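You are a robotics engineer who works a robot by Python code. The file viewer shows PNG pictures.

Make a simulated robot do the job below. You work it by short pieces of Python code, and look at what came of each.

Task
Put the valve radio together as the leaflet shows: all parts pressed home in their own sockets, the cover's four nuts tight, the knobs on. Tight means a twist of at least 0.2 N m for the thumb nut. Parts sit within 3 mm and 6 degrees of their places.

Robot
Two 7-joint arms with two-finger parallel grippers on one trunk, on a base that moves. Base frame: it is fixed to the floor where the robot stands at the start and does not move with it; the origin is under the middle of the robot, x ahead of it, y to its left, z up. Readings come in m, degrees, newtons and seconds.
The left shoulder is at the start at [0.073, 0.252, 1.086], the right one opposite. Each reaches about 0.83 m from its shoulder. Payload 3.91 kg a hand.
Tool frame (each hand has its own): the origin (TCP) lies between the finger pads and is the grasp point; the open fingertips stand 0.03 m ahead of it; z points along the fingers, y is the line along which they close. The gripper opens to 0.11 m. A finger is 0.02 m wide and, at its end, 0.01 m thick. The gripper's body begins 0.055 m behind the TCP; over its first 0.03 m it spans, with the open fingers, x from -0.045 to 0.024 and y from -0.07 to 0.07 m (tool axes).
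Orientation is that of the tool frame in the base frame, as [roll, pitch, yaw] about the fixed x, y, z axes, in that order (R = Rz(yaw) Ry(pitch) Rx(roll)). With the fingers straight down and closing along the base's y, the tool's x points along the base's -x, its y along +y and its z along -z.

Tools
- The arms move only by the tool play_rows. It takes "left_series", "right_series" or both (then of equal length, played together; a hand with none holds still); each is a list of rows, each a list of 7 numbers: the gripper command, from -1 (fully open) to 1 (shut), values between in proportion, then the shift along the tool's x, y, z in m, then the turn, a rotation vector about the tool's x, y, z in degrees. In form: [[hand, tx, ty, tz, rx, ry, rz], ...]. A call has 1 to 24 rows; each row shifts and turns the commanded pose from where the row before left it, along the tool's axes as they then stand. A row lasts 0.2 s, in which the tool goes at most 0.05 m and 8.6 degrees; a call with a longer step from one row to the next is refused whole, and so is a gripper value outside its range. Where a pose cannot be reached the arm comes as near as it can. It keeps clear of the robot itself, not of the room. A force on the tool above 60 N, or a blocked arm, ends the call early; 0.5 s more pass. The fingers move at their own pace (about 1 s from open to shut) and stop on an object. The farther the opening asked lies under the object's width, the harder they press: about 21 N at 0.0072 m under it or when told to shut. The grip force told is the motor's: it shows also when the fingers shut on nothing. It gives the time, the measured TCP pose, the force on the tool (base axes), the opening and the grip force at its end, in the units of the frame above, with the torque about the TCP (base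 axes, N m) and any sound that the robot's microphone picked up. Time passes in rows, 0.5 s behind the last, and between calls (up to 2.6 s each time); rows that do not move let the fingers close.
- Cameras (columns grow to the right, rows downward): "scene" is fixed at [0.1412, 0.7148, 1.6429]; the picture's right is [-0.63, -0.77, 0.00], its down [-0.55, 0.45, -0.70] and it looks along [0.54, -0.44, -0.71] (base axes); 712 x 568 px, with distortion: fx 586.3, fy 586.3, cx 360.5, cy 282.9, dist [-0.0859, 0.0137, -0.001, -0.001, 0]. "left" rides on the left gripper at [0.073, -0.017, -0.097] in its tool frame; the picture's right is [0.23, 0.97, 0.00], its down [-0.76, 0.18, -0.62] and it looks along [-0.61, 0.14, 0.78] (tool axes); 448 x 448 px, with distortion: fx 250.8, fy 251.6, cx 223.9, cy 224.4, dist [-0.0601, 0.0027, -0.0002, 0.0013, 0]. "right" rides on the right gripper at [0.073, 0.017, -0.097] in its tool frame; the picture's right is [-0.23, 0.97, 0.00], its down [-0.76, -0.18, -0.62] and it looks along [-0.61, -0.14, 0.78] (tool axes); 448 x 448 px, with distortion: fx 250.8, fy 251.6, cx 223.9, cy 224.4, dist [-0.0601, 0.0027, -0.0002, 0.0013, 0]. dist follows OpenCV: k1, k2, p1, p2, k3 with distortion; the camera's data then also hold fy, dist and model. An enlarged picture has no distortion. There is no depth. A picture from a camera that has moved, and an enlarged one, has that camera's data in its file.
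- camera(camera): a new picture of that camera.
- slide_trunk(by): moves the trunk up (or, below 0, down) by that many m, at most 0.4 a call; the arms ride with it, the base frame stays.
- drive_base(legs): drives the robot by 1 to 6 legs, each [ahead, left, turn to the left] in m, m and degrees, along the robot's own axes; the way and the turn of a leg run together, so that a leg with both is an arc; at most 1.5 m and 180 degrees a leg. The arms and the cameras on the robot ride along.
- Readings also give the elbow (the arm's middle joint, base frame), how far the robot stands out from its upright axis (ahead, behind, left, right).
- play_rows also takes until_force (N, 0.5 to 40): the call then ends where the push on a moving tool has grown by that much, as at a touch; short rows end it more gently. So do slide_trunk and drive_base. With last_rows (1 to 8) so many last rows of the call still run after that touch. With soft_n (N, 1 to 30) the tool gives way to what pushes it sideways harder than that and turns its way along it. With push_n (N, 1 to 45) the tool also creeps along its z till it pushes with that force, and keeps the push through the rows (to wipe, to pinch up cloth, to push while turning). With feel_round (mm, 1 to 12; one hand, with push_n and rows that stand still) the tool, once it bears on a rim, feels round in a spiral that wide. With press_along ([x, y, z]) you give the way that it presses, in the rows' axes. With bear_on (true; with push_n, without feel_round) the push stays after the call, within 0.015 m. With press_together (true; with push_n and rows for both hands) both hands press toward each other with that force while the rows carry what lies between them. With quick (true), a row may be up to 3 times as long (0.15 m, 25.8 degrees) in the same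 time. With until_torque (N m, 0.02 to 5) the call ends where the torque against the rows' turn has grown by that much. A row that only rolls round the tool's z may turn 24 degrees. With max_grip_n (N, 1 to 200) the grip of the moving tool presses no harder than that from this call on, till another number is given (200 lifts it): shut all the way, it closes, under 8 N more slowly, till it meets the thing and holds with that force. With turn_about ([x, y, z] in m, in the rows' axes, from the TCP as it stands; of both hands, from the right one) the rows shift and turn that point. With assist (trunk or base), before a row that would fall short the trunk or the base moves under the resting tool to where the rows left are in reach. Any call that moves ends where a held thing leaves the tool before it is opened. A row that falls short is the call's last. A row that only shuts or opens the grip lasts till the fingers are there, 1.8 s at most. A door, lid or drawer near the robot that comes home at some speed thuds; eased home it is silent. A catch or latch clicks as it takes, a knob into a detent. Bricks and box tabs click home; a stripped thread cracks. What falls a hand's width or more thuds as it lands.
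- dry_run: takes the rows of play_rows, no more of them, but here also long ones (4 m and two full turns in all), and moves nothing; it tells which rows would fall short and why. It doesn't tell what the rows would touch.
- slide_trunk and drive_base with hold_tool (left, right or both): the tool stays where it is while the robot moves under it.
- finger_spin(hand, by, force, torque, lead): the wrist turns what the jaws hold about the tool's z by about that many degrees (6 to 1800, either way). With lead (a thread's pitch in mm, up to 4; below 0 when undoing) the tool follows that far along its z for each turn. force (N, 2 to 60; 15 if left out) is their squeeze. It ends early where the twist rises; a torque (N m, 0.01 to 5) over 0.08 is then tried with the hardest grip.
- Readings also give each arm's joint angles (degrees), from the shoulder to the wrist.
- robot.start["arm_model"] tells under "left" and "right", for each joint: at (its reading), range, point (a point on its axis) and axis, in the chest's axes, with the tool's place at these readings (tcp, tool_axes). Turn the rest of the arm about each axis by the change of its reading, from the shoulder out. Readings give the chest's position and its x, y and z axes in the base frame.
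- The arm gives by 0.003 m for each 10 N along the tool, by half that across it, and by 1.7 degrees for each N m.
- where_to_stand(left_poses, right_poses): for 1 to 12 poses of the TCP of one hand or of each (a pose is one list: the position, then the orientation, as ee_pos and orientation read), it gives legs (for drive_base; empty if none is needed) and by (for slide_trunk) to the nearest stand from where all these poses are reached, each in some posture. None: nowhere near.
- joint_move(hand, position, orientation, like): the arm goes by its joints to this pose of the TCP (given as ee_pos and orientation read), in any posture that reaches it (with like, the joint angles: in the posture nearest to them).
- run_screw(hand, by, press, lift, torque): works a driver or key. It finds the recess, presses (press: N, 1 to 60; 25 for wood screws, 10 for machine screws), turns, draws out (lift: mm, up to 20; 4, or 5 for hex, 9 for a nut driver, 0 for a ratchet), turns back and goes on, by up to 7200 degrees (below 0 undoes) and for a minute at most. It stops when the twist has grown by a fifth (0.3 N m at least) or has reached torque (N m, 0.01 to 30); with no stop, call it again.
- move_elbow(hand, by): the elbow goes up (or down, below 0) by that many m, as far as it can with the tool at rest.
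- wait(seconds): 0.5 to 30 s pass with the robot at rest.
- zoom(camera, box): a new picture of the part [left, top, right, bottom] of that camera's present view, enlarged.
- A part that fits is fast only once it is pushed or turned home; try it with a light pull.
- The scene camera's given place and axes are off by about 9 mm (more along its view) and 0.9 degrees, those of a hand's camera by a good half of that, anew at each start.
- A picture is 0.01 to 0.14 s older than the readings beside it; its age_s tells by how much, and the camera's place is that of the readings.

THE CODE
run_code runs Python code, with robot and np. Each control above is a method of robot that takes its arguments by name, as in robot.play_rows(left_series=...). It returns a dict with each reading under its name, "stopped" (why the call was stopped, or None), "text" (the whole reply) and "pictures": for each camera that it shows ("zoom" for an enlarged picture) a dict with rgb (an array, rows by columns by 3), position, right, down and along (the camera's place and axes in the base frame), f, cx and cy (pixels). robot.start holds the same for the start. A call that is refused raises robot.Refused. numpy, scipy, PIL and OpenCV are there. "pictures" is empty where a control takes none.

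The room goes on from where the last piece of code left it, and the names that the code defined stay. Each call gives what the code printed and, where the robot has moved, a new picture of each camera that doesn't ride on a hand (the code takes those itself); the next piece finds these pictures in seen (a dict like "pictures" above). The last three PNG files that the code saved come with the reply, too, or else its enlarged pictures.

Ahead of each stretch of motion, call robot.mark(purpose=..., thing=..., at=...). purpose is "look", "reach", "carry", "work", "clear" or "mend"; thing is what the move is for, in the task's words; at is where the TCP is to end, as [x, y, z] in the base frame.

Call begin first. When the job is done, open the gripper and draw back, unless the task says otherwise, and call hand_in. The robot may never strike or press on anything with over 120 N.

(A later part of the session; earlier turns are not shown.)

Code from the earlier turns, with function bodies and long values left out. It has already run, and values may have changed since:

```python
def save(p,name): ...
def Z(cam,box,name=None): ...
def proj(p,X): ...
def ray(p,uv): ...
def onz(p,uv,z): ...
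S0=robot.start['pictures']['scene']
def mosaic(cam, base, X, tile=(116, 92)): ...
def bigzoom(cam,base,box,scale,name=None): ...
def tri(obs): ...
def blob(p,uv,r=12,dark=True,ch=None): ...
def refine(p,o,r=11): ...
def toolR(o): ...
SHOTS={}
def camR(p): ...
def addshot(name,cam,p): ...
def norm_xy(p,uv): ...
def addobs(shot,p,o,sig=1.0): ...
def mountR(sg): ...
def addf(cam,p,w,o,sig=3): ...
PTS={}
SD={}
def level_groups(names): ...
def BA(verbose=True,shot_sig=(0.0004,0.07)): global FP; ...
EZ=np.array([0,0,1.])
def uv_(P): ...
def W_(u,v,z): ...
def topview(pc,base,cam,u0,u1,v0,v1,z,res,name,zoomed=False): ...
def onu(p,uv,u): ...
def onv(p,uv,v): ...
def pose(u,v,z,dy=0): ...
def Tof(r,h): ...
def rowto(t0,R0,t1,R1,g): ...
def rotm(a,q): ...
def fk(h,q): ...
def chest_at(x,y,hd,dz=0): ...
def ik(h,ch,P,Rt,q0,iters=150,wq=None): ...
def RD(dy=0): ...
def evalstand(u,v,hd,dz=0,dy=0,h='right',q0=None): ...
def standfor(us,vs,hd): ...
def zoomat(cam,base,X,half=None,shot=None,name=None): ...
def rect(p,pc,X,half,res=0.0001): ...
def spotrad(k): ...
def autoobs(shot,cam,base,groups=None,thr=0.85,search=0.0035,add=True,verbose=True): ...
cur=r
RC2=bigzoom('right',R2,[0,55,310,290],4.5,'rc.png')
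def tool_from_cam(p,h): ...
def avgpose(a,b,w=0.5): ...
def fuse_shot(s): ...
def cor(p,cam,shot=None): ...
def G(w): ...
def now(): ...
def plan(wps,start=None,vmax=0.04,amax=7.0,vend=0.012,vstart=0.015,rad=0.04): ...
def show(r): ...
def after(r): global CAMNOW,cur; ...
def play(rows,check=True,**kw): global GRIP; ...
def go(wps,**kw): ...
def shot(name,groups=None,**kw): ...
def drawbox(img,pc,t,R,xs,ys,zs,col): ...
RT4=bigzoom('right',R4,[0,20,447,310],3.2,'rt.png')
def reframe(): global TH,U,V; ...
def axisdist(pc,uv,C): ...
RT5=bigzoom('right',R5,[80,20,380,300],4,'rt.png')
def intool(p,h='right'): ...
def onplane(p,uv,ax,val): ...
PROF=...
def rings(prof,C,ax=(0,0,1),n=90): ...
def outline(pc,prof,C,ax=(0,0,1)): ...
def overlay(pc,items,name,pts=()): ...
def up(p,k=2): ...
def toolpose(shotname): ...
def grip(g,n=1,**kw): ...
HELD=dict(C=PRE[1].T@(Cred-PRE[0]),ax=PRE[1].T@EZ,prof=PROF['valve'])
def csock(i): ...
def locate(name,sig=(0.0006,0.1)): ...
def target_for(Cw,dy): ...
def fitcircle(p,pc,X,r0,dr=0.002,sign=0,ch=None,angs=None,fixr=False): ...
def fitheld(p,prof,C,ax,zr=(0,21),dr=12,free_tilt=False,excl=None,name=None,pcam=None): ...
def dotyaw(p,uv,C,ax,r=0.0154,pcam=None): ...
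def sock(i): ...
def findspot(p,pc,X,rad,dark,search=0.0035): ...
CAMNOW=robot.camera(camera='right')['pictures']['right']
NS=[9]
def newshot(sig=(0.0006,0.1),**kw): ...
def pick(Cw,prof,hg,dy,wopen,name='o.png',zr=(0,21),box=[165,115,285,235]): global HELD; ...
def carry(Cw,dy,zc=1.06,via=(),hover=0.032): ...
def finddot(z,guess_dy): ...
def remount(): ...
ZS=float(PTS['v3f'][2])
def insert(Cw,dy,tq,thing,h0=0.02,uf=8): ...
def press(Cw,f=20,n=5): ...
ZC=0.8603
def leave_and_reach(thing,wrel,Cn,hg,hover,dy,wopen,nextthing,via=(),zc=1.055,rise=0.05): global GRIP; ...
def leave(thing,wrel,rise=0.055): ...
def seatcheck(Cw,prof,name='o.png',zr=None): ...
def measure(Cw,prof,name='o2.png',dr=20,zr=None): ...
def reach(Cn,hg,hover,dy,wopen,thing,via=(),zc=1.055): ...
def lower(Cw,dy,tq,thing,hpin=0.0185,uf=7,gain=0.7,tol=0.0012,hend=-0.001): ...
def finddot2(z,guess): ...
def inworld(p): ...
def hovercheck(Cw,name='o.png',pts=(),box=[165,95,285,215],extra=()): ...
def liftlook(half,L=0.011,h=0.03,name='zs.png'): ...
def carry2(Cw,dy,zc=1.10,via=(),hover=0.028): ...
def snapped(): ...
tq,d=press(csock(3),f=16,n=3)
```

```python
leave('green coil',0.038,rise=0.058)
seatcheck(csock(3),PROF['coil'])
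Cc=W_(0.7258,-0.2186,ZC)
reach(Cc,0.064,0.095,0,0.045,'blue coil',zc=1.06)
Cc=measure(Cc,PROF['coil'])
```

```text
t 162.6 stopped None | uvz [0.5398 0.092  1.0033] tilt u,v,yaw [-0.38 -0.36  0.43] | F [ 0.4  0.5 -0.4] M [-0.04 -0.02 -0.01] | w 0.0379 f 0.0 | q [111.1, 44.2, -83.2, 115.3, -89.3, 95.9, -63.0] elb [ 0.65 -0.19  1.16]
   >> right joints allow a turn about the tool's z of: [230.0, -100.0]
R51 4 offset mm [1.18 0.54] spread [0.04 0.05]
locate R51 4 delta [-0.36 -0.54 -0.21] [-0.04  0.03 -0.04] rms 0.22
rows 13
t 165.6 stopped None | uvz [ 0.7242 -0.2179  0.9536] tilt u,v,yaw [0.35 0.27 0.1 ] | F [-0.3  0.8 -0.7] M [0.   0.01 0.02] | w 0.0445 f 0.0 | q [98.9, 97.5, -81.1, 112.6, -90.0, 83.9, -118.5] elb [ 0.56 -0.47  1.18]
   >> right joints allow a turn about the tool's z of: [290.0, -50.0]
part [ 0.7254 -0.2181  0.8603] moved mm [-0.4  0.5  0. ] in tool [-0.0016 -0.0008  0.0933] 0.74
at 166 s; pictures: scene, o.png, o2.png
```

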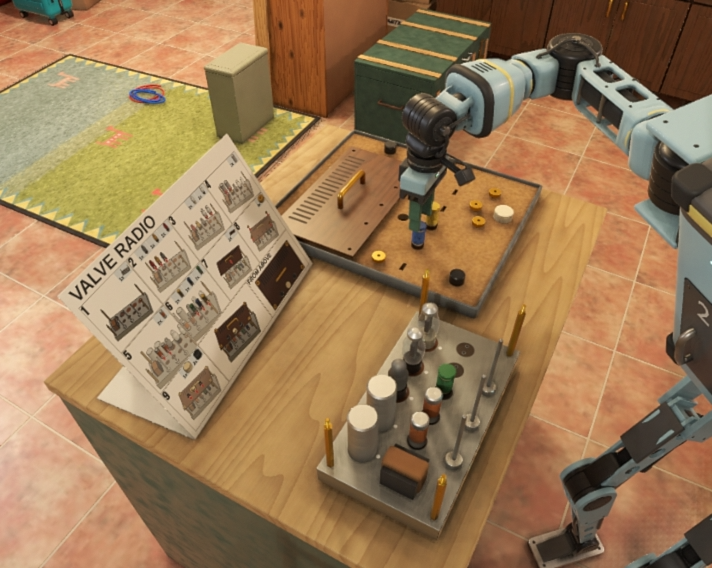

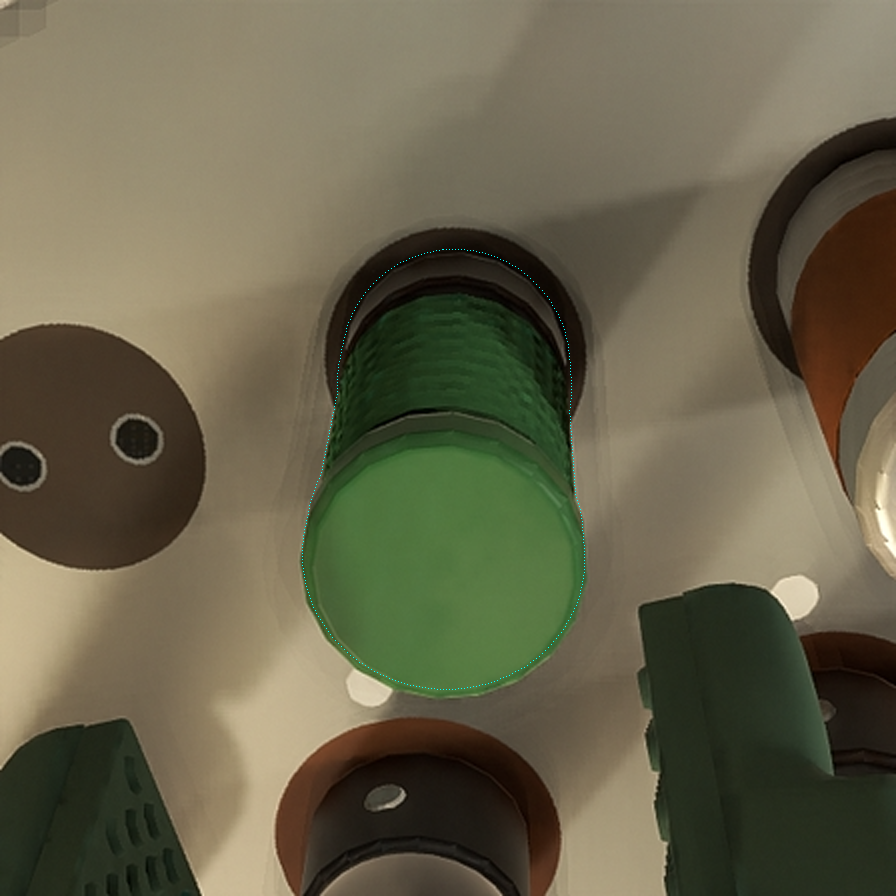

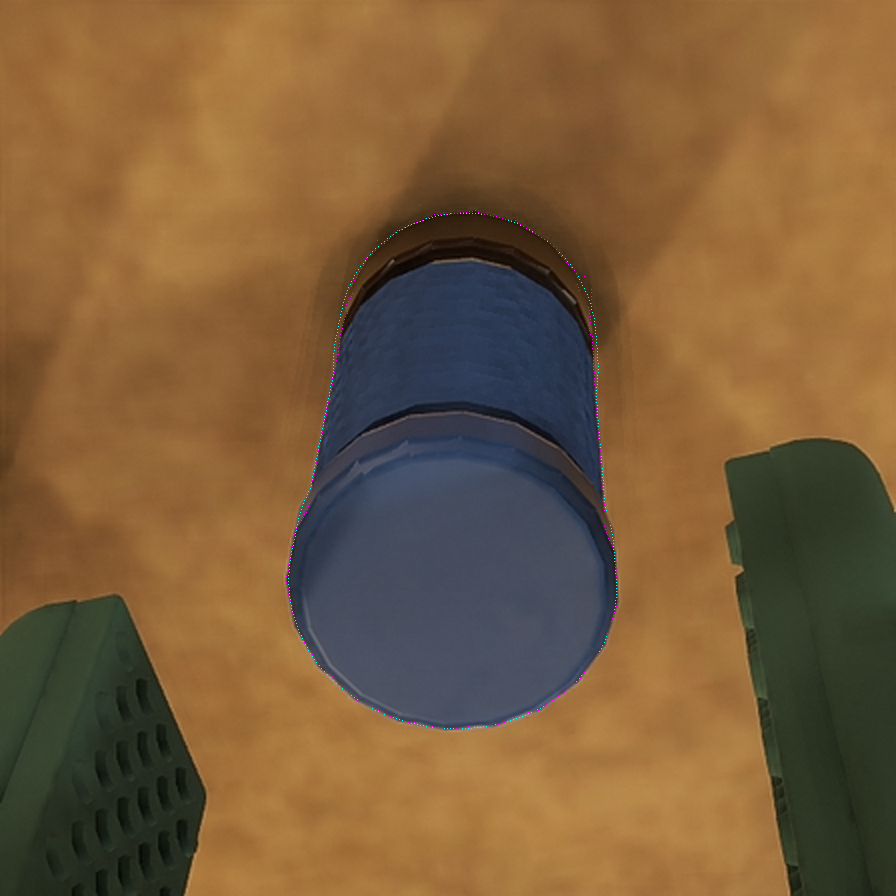

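```python
z=pick(Cc,PROF['coil'],0.064,0,0.043,zr=(0,25),name='o2.png')
assert 0.022<cur['right_gripper_width']<0.028
robot.mark(purpose='carry',thing='blue coil',at=[float(x) for x in csock(4)+EZ*0.064])
play(carry(csock(4),0,zc=1.10,hover=0.029))
C_=HELD['C'].copy()
tq,z=hovercheck(csock(4),pts=['c4l','c4r']); HELD['C']=(HELD['C']+C_)/2
```

```text
t 167.2 stopped None | uvz [ 0.7268 -0.2185  0.9245] tilt u,v,yaw [-0.04  0.11  0.09] | F [-0.  -0.1  0.1] M [-0.05  0.02 -0.01] | w 0.0255 f 21.1 | q [95.9, 96.5, -83.4, 111.8, -92.2, 79.2, -118.1] elb [ 0.56 -0.47  1.17]
   >> right joints allow a turn about the tool's z of: [290.0, -50.0]
held [0.0013 0.0005 0.0642] [-0.0002 -0.0002  0.0642] 0.61
rows 17
t 171.2 stopped None | uvz [0.5421 0.0452 0.9713] tilt u,v,yaw [-0.1   0.13  0.08] | F [-1.2  0.2 -0.3] M [0.01 0.02 0.02] | w 0.0255 f 21.2 | q [107.5, 52.6, -84.1, 123.5, -92.4, 93.0, -63.1] elb [ 0.65 -0.24  1.14]
   >> right joints allow a turn about the tool's z of: [230.0, -110.0]
R52 4 offset mm [-0.    0.41] spread [0.06 0.03]
locate R52 4 delta [-0.22 -0.3  -0.13] [ 0.01  0.02 -0.07] rms 0.21
held [-0.0002 -0.0002  0.0642] [-0.0002 -0.0001  0.0642] 0.61
base rel socket mm [ 0.9 -0.4 27.2] axis [0.04 0.05]
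at 171 s; pictures: scene, o2.png, o.png
```

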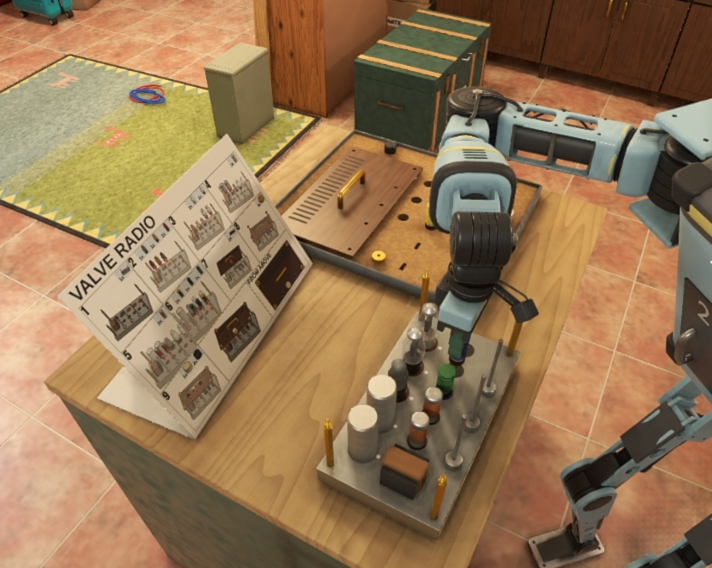

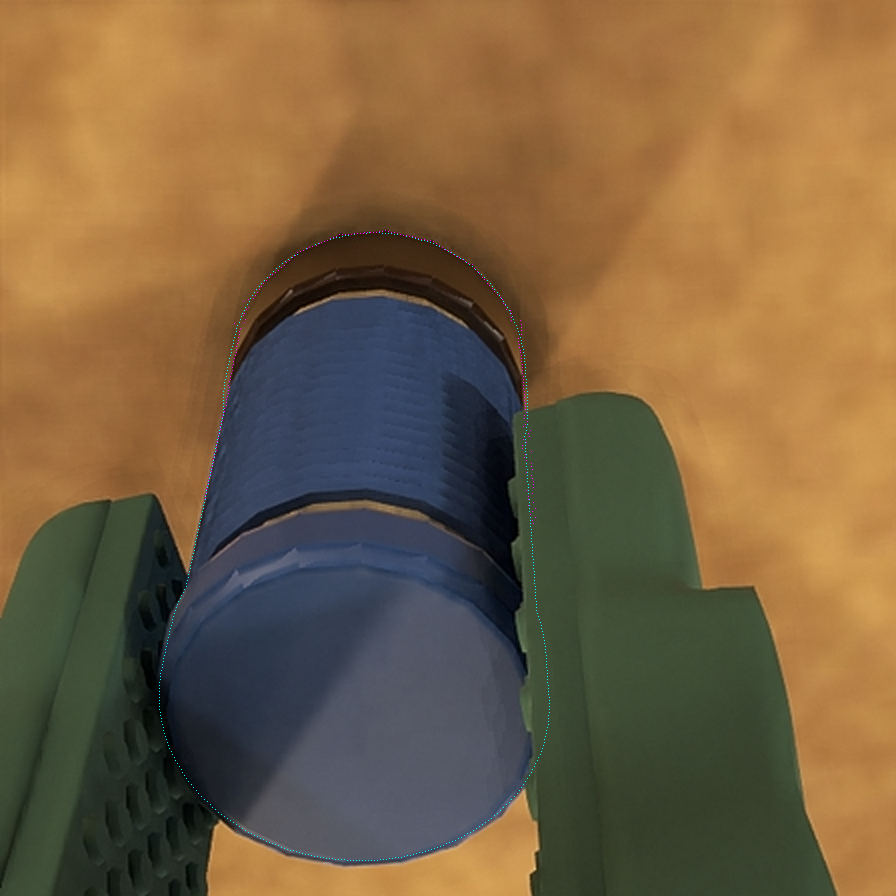

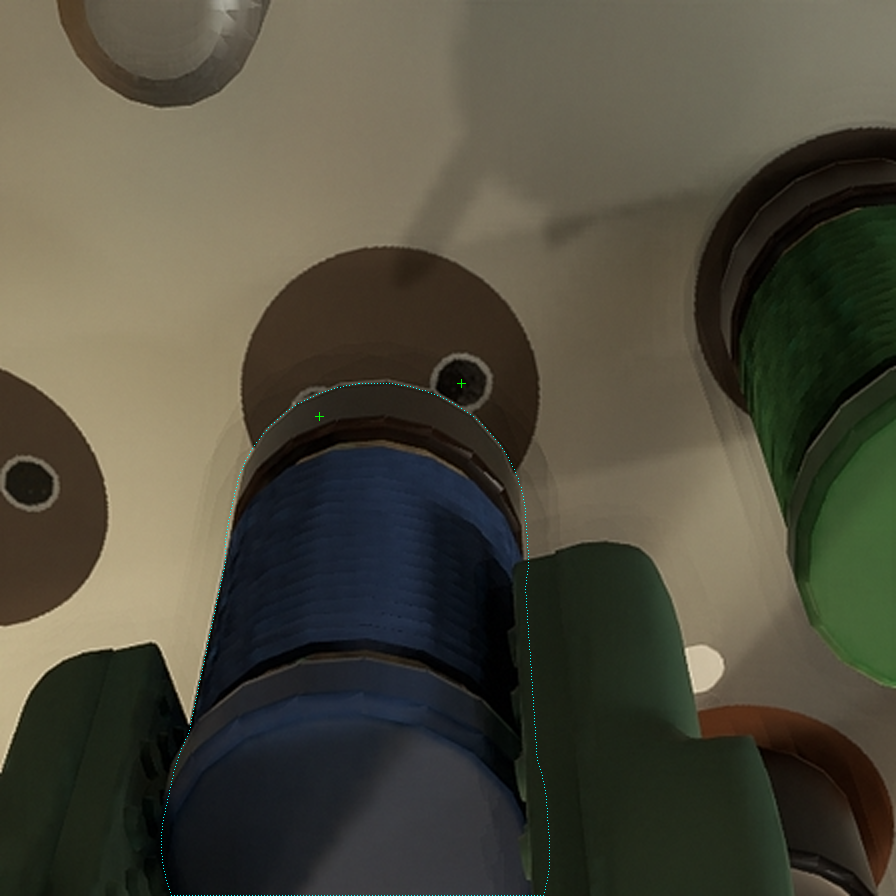

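```python
tq,d=lower(csock(4),0,tq,'blue coil',hpin=0.0195,uf=11,hend=-0.005)
if d[2]<11 and not snapped(): tq,d=press(csock(4),n=5)
z=up(Z('right',[165,95,285,215])); overlay(cor(z,'right','R%d'%NS[0]),[(HELD['prof'],csock(4),EZ)],'o.png')
```

```text
t 173.4 stopped stopped in row 7 (right hand): the force on the tool changed by as much as was asked; the commanded pose now lies on the row's line, as far along as the tool got | uvz [0.5418 0.0452 0.9443] tilt u,v,yaw [-0.19  0.09 -0.  ] | F [ 0.6 -0.2  1.3] M [-0.09 -0.03 -0.01] | w 0.0255 f 21.2 | q [104.4, 52.4, -85.6, 123.1, -96.1, 90.8, -63.2] elb [ 0.65 -0.24  1.13]
   >> right joints allow a turn about the tool's z of: [230.0, -110.0] / heard: snap / stopped in row 7 (right hand): the force on the tool changed by as much as was asked; the commanded pose now lies on the row's line, as far along as the tool got
locate R53 3 delta [ 0.07 -0.18 -0.38] [-0.01  0.01 -0.04] rms 0.14
  base rel socket [ 0.9 -0.5 -0.1]
at 173 s; pictures: scene, o.png
```

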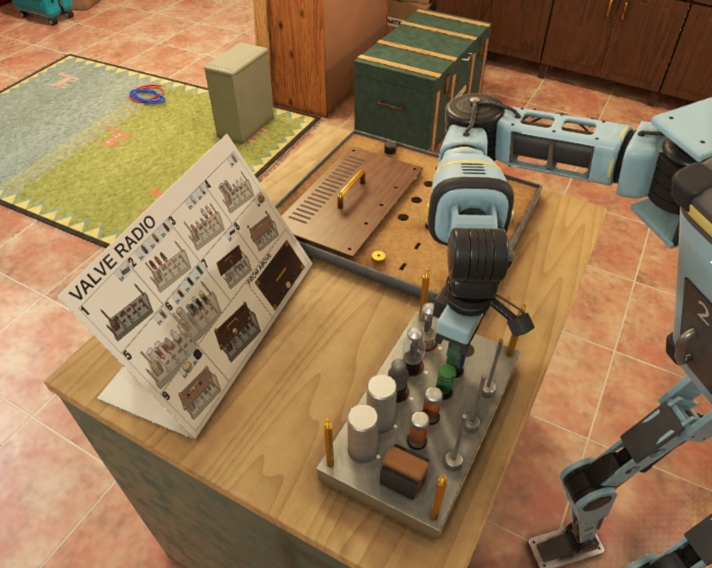

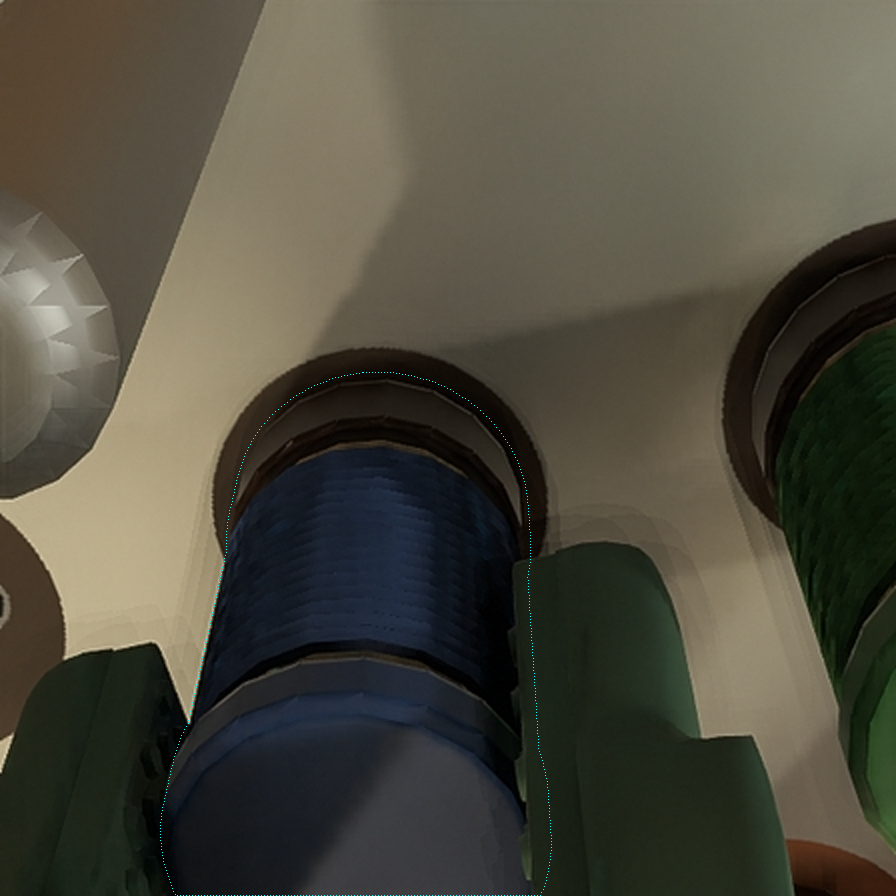

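```python
leave('blue coil',0.038,rise=0.065)
seatcheck(csock(4),PROF['coil'])
Cc=W_(0.7259,-0.2866,ZC)
reach(Cc,0.064,0.095,0,0.045,'yellow coil',zc=1.065)
Cc=measure(Cc,PROF['coil'])
```

```text
t 175.1 stopped None | uvz [0.5396 0.0459 1.0086] tilt u,v,yaw [-0.16  0.09  0.05] | F [ 0.2  0.1 -0.1] M [0.01 0.01 0.  ] | w 0.0376 f 0.1 | q [110.3, 51.7, -80.4, 123.0, -87.7, 97.2, -62.4] elb [ 0.65 -0.23  1.16]
   >> right joints allow a turn about the tool's z of: [230.0, -110.0]
R54 3 offset mm [-1.52 -0.5 ] spread [0.22 0.11]
locate R54 3 delta [0.62 0.5  0.28] [ 0.12 -0.05 -0.04] rms 0.2
rows 13
t 178.1 stopped None | uvz [ 0.7254 -0.2878  0.9565] tilt u,v,yaw [-0.29  0.11 -0.1 ] | F [ 0.6 -0.3 -0.3] M [-0.   -0.01  0.02] | w 0.0449 f 0.1 | q [106.7, 106.5, -89.0, 112.0, -90.4, 84.5, -128.0] elb [ 0.51 -0.51  1.18]
   >> right joints allow a turn about the tool's z of: [300.0, -40.0]
part [ 0.7266 -0.2862  0.8603] moved mm [ 0.7  0.4 -0. ] in tool [-0.0013  0.0021  0.0962] 0.42
at 178 s; pictures: scene, o.png, o2.png
```

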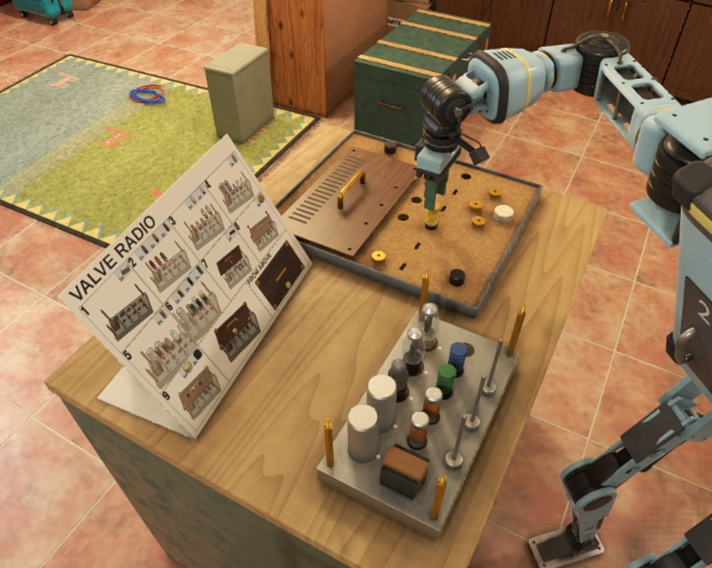

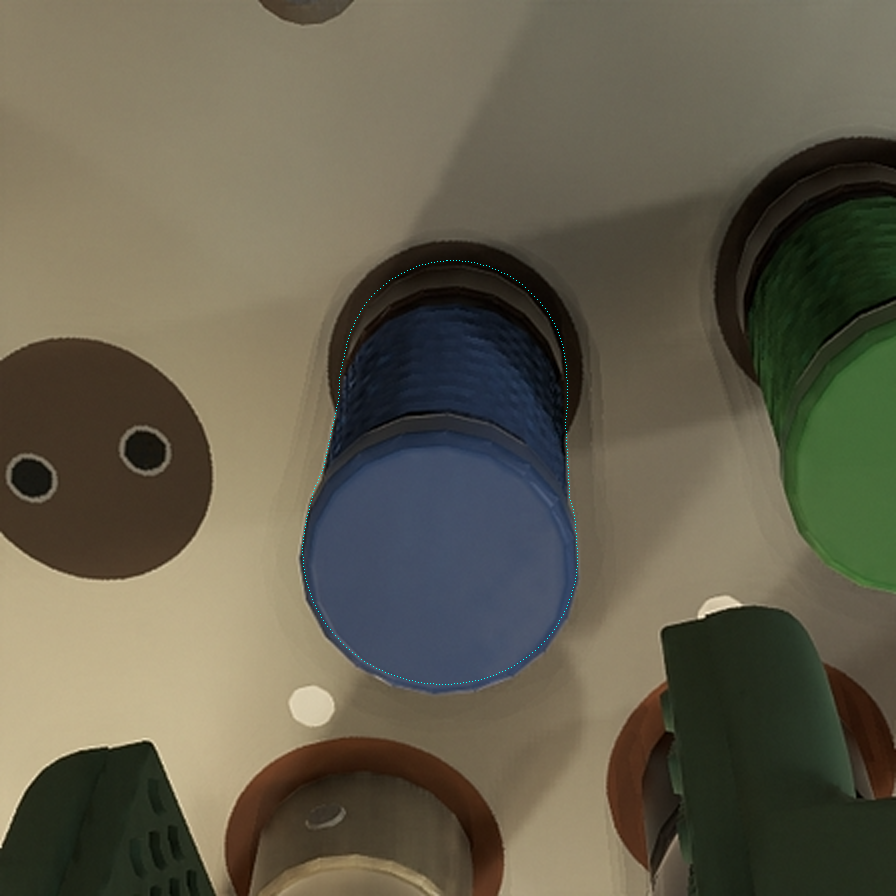

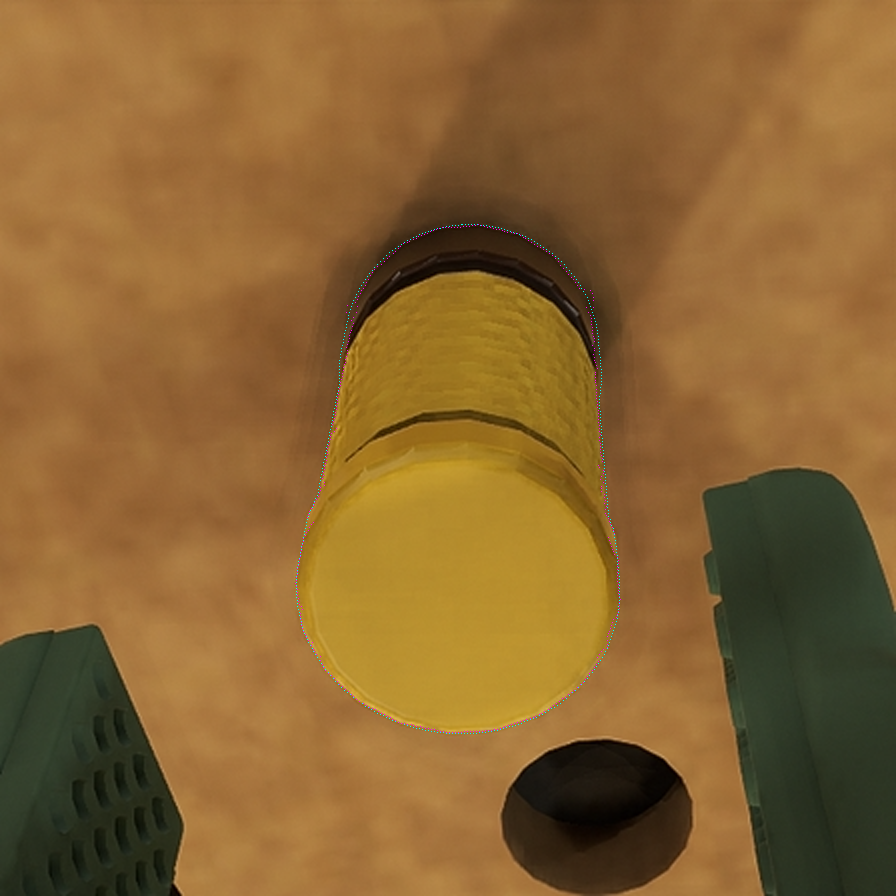

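```python
z=pick(Cc,PROF['coil'],0.064,0,0.043,zr=(0,25),name='o2.png')
assert 0.022<cur['right_gripper_width']<0.028
robot.mark(purpose='carry',thing='yellow coil',at=[float(x) for x in csock(5)+EZ*0.064])
play(carry(csock(5),0,zc=1.095,hover=0.029))
C_=HELD['C'].copy()
tq,z=hovercheck(csock(5),pts=['c5l','c5r']); HELD['C']=(HELD['C']+C_)/2
```

```text
t 179.8 stopped None | uvz [ 0.7274 -0.2867  0.9252] tilt u,v,yaw [ 0.21  0.02 -0.12] | F [-0.2 -0.6  0.6] M [ 0.02 -0.01  0.  ] | w 0.0257 f 21.3 | q [106.0, 105.7, -93.5, 110.9, -91.7, 78.9, -128.3] elb [ 0.52 -0.51  1.17]
   >> right joints allow a turn about the tool's z of: [300.0, -40.0]
held [0.0008 0.0002 0.0649] [ 0.0012 -0.0006  0.0649] 0.47
rows 17
t 183.5 stopped None | uvz [ 0.5424 -0.0006  0.9711] tilt u,v,yaw [ 0.32 -0.22 -0.07] | F [-1.3  0.   0.4] M [-0.01  0.02 -0.02] | w 0.0257 f 20.8 | q [103.9, 60.7, -80.9, 130.9, -93.3, 93.5, -63.8] elb [ 0.65 -0.29  1.14]
   >> right joints allow a turn about the tool's z of: [230.0, -100.0]
no marks seen
held [ 0.0012 -0.0006  0.0649] [ 0.0012 -0.0005  0.0649] 0.5
base rel socket mm [ 0.5  1.2 26.3] axis [-0.24 -0.11]
at 183 s; pictures: scene, o2.png, o.png
```

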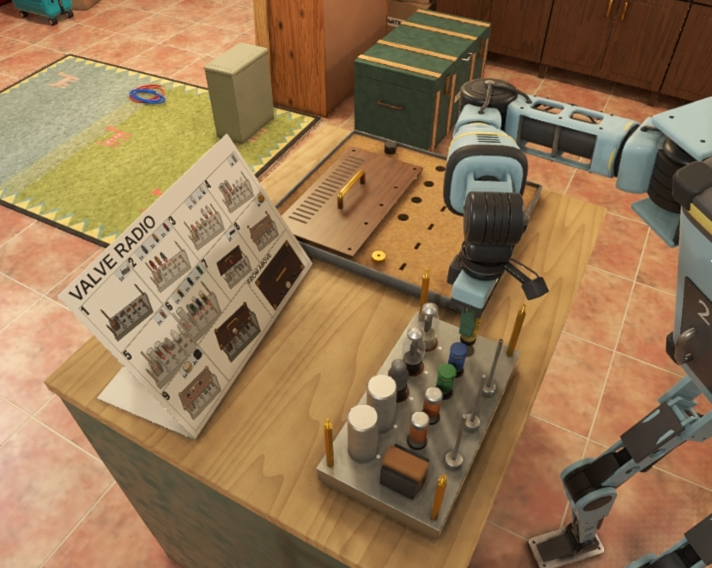

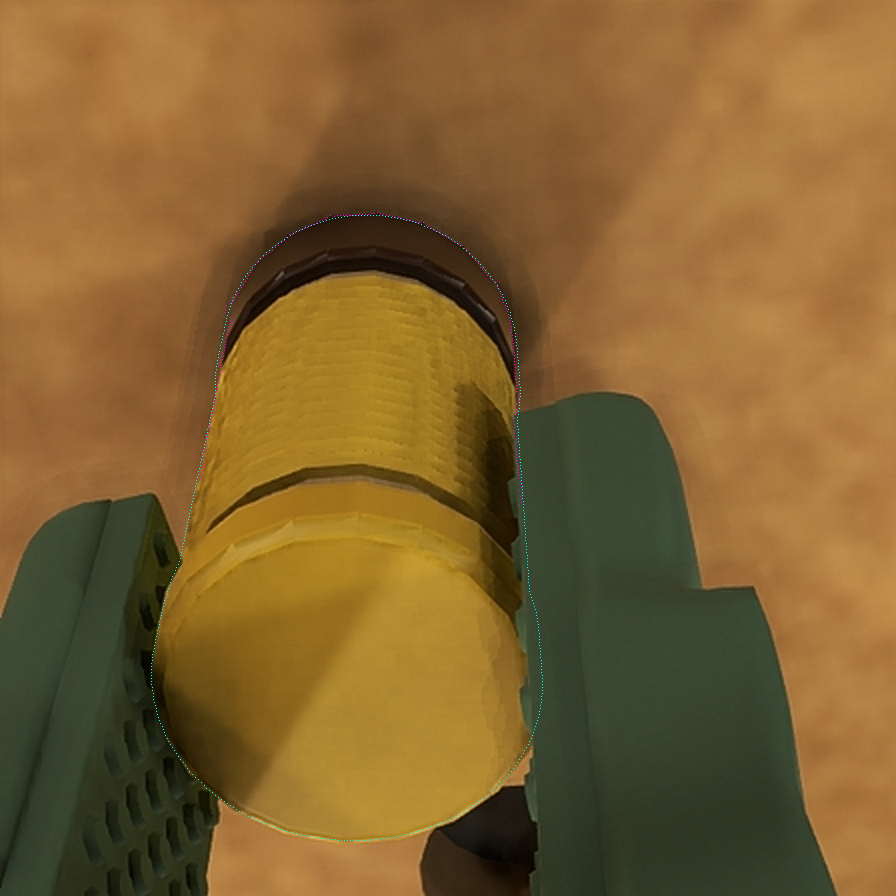

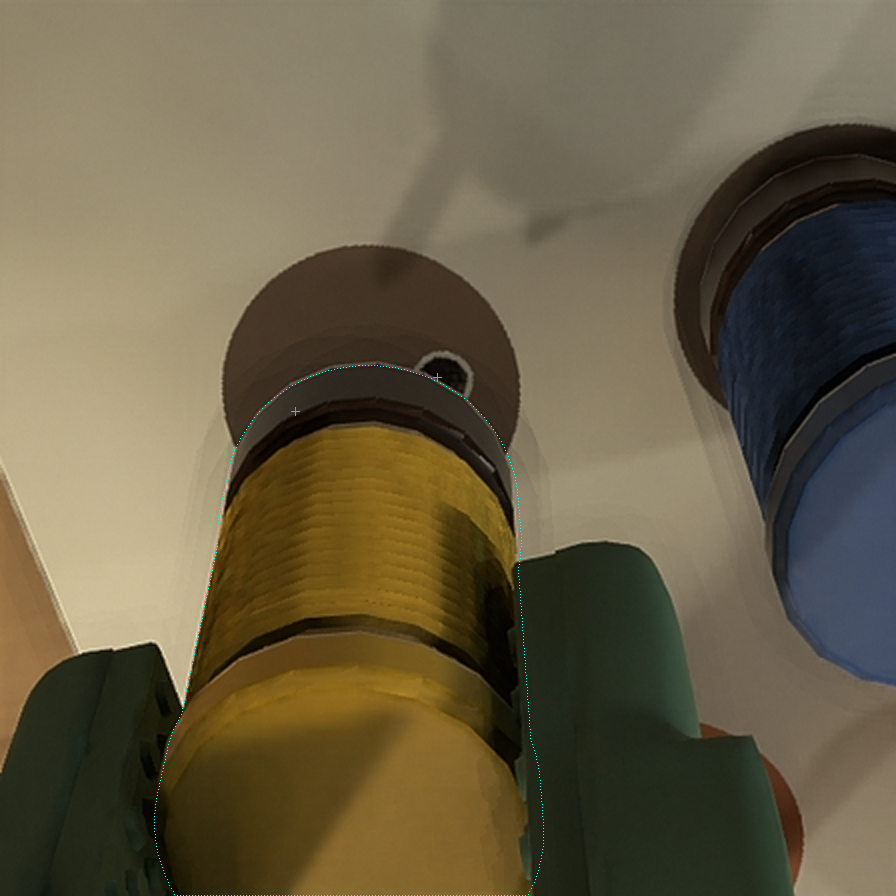

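```python
PTS['Xc5']=csock(5); PTS['Xc4']=csock(4)
_newshot=newshot
def newshot(sig=(0.0006,0.1),**kw):
    NS[0]+=1; n='R%d'%NS[0]; addshot(n,'right',CAMNOW); SHOTS[n]['ee']=Tof(cur,'right'); fuse_shot(n); SD[n]=np.zeros(6)
    for k,an in (('Xc5',np.arange(112,250,3)),('Xc4',np.arange(140,270,3))):
        p=zoomat('right',CAMNOW,PTS[k],45); pc=cor(p,'right',n)
        X,r_,q=fitcircle(p,pc,PTS[k],0.01527,0.0018,sign=1,angs=an,fixr=True); print(k,(uv_(X-PTS[k])*1000).round(2),round(q,2))
        if q>0.7: addobs(n,p,{k:proj(pc,X)[0]},1.0)
    return n,locate(n,sig)
n,tq=newshot(); HELD['C']=HELD['C']+np.array([0.0002,0.0001,0.0005]); print(uv_(tq[0]+tq[1]@HELD['C']-csock(5))*1000)
tq,d=lower(csock(5),0,tq,'yellow coil',hpin=0.0195,uf=11,hend=-0.005)
if d[2]<11 and not snapped(): tq,d=press(csock(5),n=5)
z=up(Z('right',[165,95,285,215])); overlay(cor(z,'right','R%d'%NS[0]),[(HELD['prof'],csock(5),EZ)],'o.png')
```

```text
Xc5 [0.5  0.44 0.  ] 1.0
Xc4 [0.45 0.31 0.  ] 1.0
locate R56 2 delta [-0.39 -0.27  0.09] [-0.03  0.02 -0.01] rms 0.29
[-0.2009  0.9318 25.8884]
t 185.7 stopped stopped in row 7 (right hand): the force on the tool changed by as much as was asked; the commanded pose now lies on the row's line, as far along as the tool got | uvz [ 0.5427 -0.0008  0.945 ] tilt u,v,yaw [ 0.26 -0.13 -0.1 ] | F [-2.5 -2.6  2.3] M [-0.03  0.01  0.02] | w 0.0257 f 20.7 | q [100.7, 60.9, -82.4, 130.5, -97.1, 91.2, -64.4] elb [ 0.65 -0.29  1.13]
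   >> right joints allow a turn about the tool's z of: [230.0, -100.0] / heard: snap / stopped in row 7 (right hand): the force on the tool changed by as much as was asked; the commanded pose now lies on the row's line, as far along as the tool got
Xc5 [-0.27  1.24  0.  ] 1.0
Xc4 [-0.32  0.99  0.  ] 1.0
locate R57 2 delta [ 0.05 -0.89  0.39] [-0.05 -0.04 -0.03] rms 0.35
  base rel socket [ 0.6 -0.   0.1]
at 186 s; pictures: scene, o.png
```

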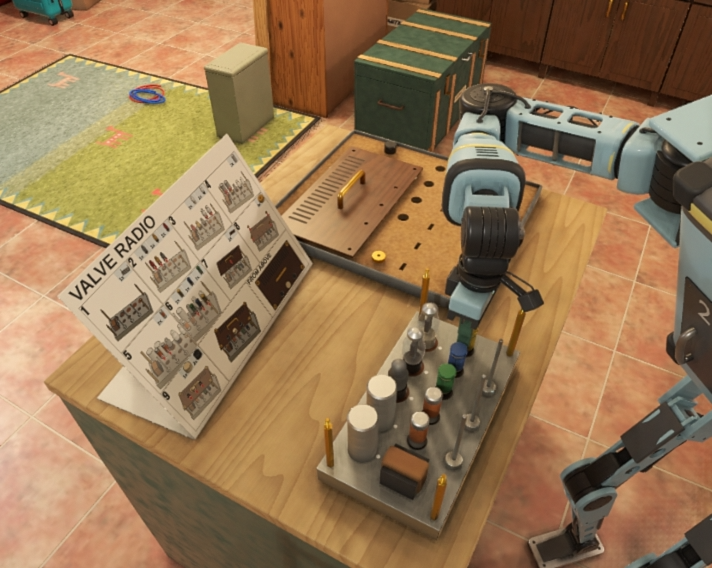

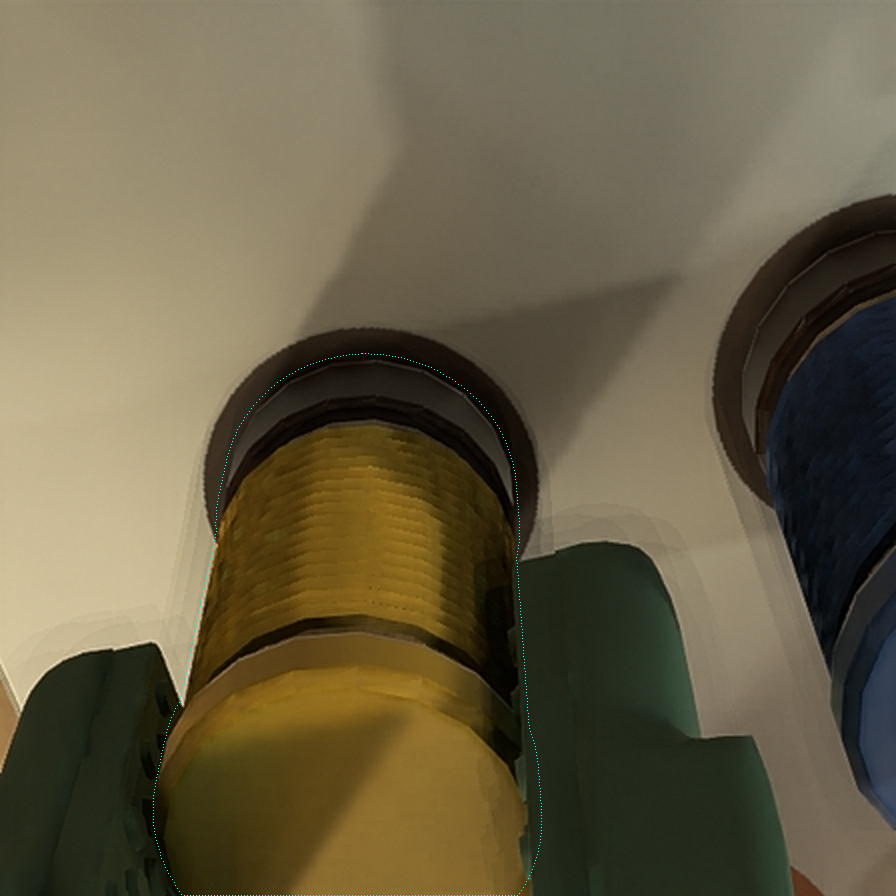

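```python
leave('yellow coil',0.038,rise=0.07)
seatcheck(csock(5),PROF['coil'])
CV=bigzoom('scene',S0,[275,135,430,265],6,'cover.png')
CH=bigzoom('scene',S0,[315,260,535,525],5,'chassis.png')
```

```text
t 187.9 stopped None | uvz [ 0.5418 -0.0009  1.0166] tilt u,v,yaw [ 0.37 -0.22 -0.11] | F [ 1.1  0.4 -0.2] M [0.   0.01 0.  ] | w 0.0376 f 0.1 | q [107.7, 60.2, -75.8, 130.6, -86.5, 98.6, -63.2] elb [ 0.65 -0.29  1.16]
   >> right joints allow a turn about the tool's z of: [230.0, -100.0]
Xc5 [-0.19  0.49  0.  ] 1.0
Xc4 [-0.21  0.55  0.  ] 1.0
locate R58 2 delta [ 0.14 -0.34 -0.02] [-0.03 -0.03 -0.01] rms 0.13
at 188 s; pictures: scene, o.png, cover.png, chassis.png
```

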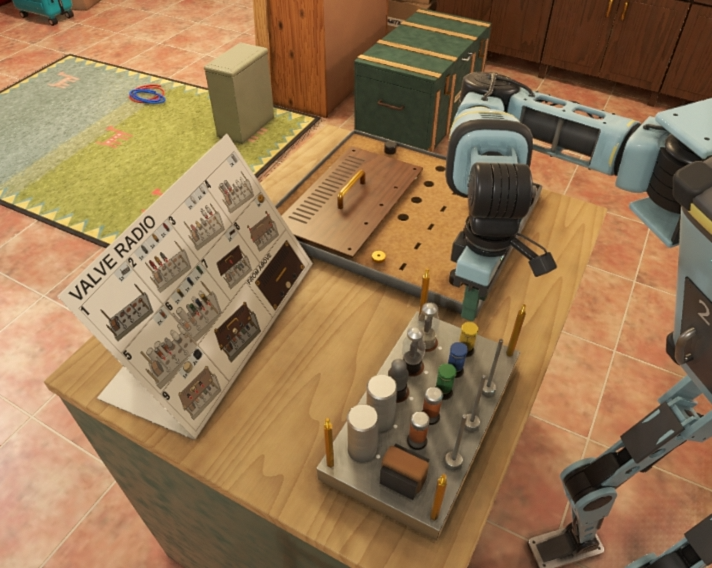

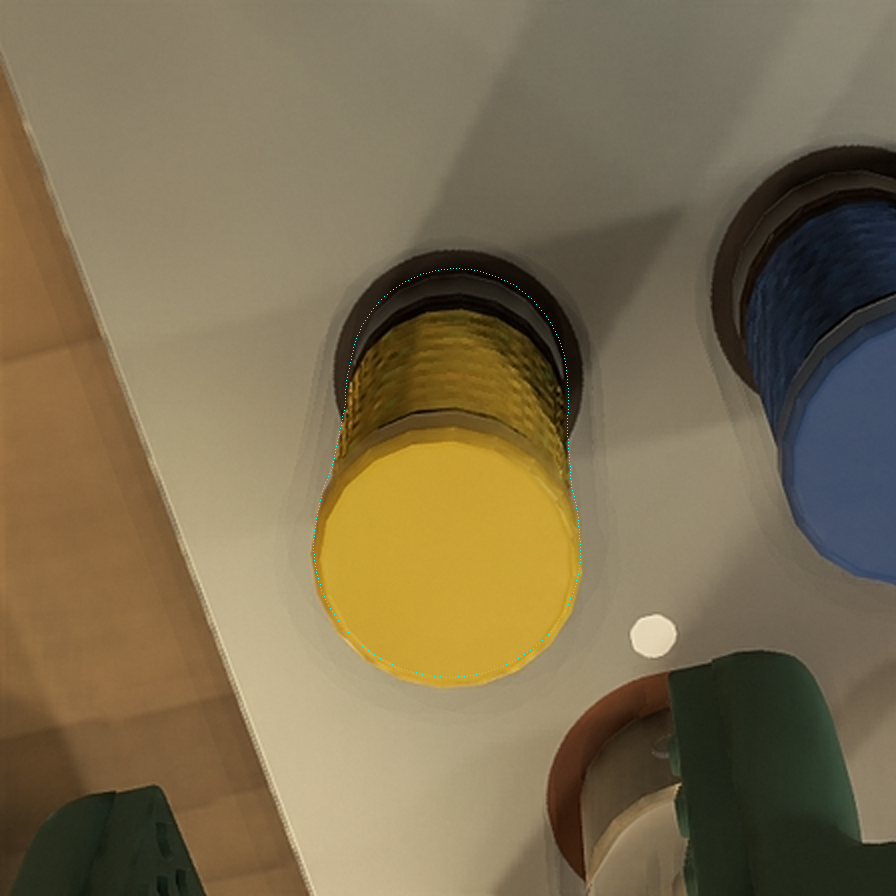

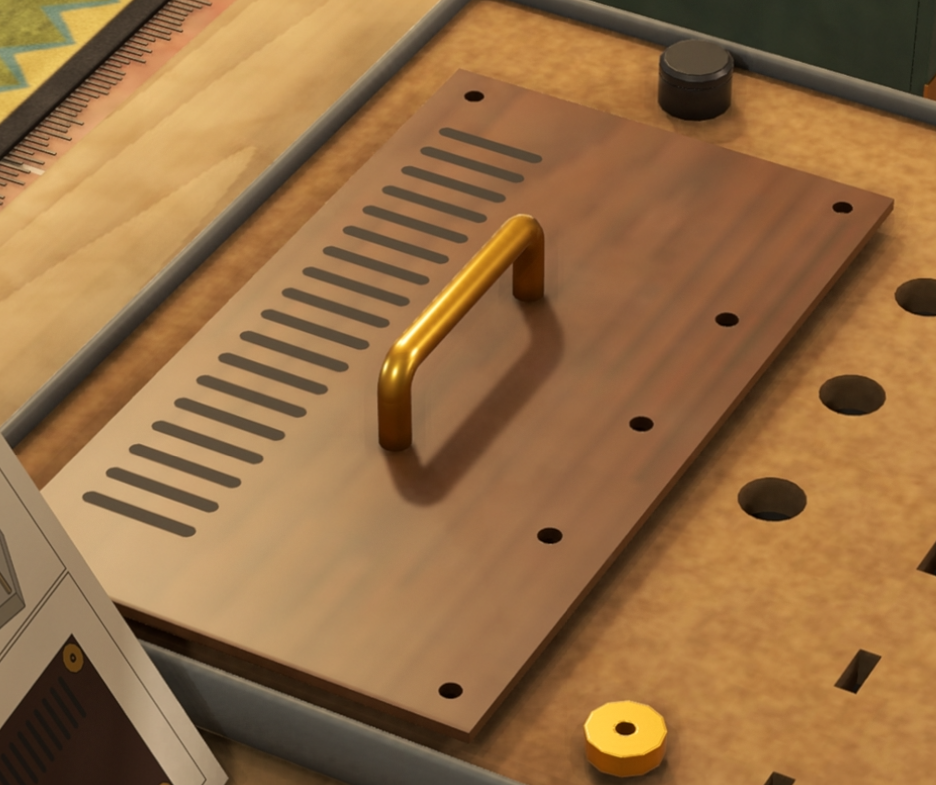

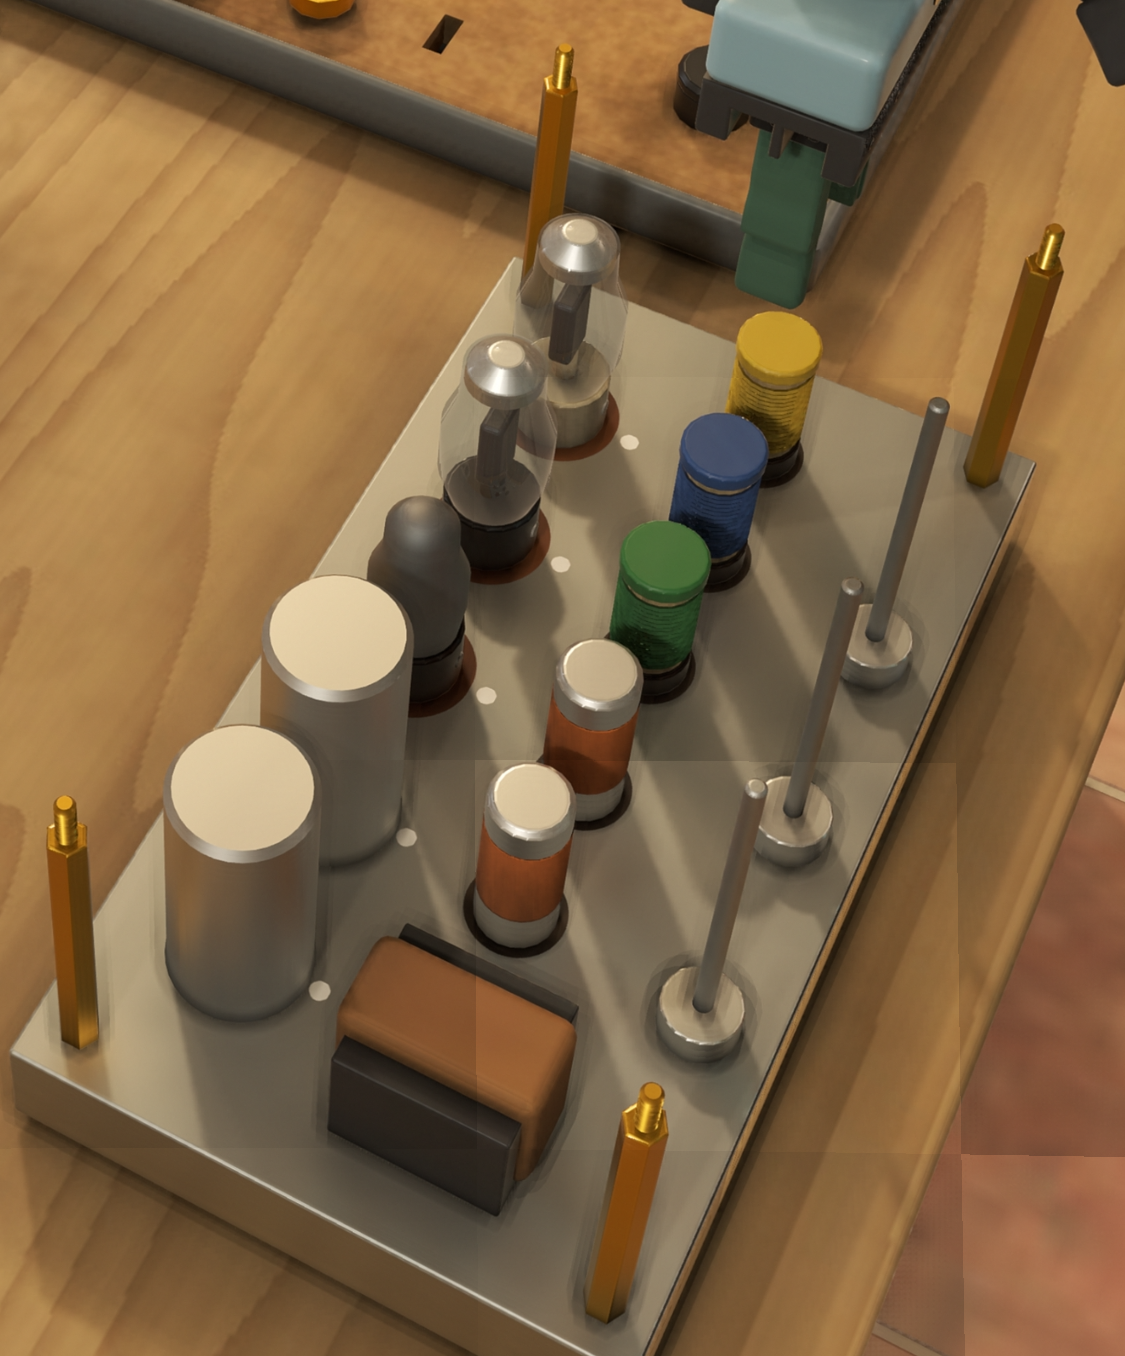

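```python
ch=cor(CH,'scene'); cv=cor(CV,'scene')
for nm,uv,C,h in [('can1',(242,786),sock(1),87.4),('can2',(338,632),sock(2),87.4),('gb',(505,353),sock(4),89.3),('gt',(580,231),sock(5),89.3),('cap1',(531,798),csock(1),60.3),('cap2',(599,671),csock(2),60.3),('green',(666,557),csock(3),54),('blue',(724,446),csock(4),54),('yellow',(779,344),csock(5),54)]:
    lat,zz=axisdist(ch,uv,C); print(nm,'sideways',lat,'height',round((zz-ZS)*1000,1),'tray height',h)
ZH=float(PTS['Hs1'][2]); HOL={}
for k,uv in {'HBR':(474,96),'HFR':(842,207),'Hs3':(727,319.5),'Hs2':(641,424),'Hs1':(549.5,535.5),'HFL':(450,690.5)}.items():
    X,r_,q=fitcircle(CV,cv,onz(cv,uv,ZH)[0],0.0038,0.0012,sign=1); HOL[k]=X; print(k,uv_(X),round(r_*1000,2),q,uv_(PTS[k]) if k in PTS else '')
X,r_,q=fitcircle(RT5,cor(RT5,'right','R5'),HOL['Hs1'],0.0038,0.0012,sign=1); print('R5 Hs1',uv_(X),r_,q)
print('corners',uv_(onz(cv,[(459,68),(893,198),(470,733)],ZH)))
cu=np.mean([uv_(HOL[k]) for k in ('HBR','HFL')],0); print('centre',cu)
print('leg feet',uv_(onz(cv,[(396,441),(529,292)],ZH)),'bar',onu(cv,(462,286),cu[0]),'bar edges',onu(cv,(450,275),cu[0]),onu(cv,(474,297),cu[0]), 'leg r',axisdist(cv,(379,410),onz(cv,(396,441),ZH)[0]),axisdist(cv,(412,410),onz(cv,(396,441),ZH)[0]))
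r4=cor(RT4,'right','R4'); print('bar from R4',onu(r4,(905,872),cu[0]))
print('thickness',onv(cv,(300,668),cu[1]+0.169),onv(cv,(300,679),cu[1]+0.169))
for k in ('pBL','pFL','pBR','pFR','s1','s2','s3'): print(k,uv_(PTS[k]))
print('stud r',axisdist(ch,(639,1100),PTS['pFL']),axisdist(ch,(664,1103),PTS['pFL']),'shoulder',axisdist(ch,(645,1120),PTS['pFL']),'shaft r',axisdist(ch,(739,820),PTS['s1']),axisdist(ch,(760,825),PTS['s1']))
rc=cor(RC2,'right','R2'); print('shoulder R2',axisdist(rc,(459,238),PTS['pFR']))
```

```text
can1 sideways 0.2 height 88.5 tray height 87.4
can2 sideways 0.1 height 87.9 tray height 87.4
gb sideways 1.0 height 90.1 tray height 89.3
gt sideways 1.1 height 90.3 tray height 89.3
cap1 sideways 0.2 height 60.6 tray height 60.3
cap2 sideways 0.3 height 60.6 tray height 60.3
green sideways -0.2 height 54.8 tray height 54
blue sideways 0.2 height 55.1 tray height 54
yellow sideways 0.3 height 54.5 tray height 54
HBR [ 0.996  -0.4408  0.8723] 3.8 0.9888888888888889 [ 0.996  -0.441   0.8723]
HFR [ 0.836  -0.4421  0.8723] 3.77 0.9555555555555556 [ 0.8361 -0.442   0.8723]
Hs3 [ 0.8434 -0.3569  0.8723] 4.25 0.9333333333333333 [ 0.8433 -0.3571  0.8723]
Hs2 [ 0.8429 -0.2869  0.8723] 4.21 0.9222222222222223 [ 0.8431 -0.2875  0.8723]
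Hs1 [ 0.8424 -0.2168  0.8723] 4.27 1.0 [ 0.8425 -0.2173  0.8723]
HFL [ 0.8338 -0.1318  0.8723] 3.87 0.9444444444444444 [ 0.8332 -0.1322  0.8723]
R5 Hs1 [ 0.8425 -0.2174  0.8723] 0.004324419547503564 1.0
corners [[ 1.0109 -0.4555  0.8723]
 [ 0.8215 -0.4571  0.8723]
 [ 0.8181 -0.117   0.8723]]
centre [ 0.9149 -0.2863  0.8723]
leg feet [[ 0.9141 -0.2363  0.8723]
 [ 0.9149 -0.3366  0.8723]] bar [ 0.9149 -0.286   0.9071] bar edges [ 0.9149 -0.2774  0.9172] [ 0.9149 -0.2947  0.8968] leg r (5.7, 0.8862) (-5.9, 0.8859)
bar from R4 [ 0.9149 -0.2862  0.9049]
thickness [ 0.8823 -0.1173  0.8724] [ 0.8825 -0.1173  0.8675]
pBL [0.6329 0.2819 0.9998]
pFL [0.4733 0.2824 0.9999]
pBR [ 0.6332 -0.0278  0.9999]
pFR [ 0.4731 -0.0278  0.9999]
s1 [0.4812 0.1973 1.0046]
s2 [0.4813 0.1272 1.0046]
s3 [0.4812 0.0574 1.0046]
stud r (2.3, 0.9943) (-3.4, 0.9965) shoulder (-0.1, 0.9855) shaft r (2.1, 0.988) (-3.3, 0.9886)
shoulder R2 (0.3, 0.9846)
at 188 s; pictures: none, as the robot has not moved
```

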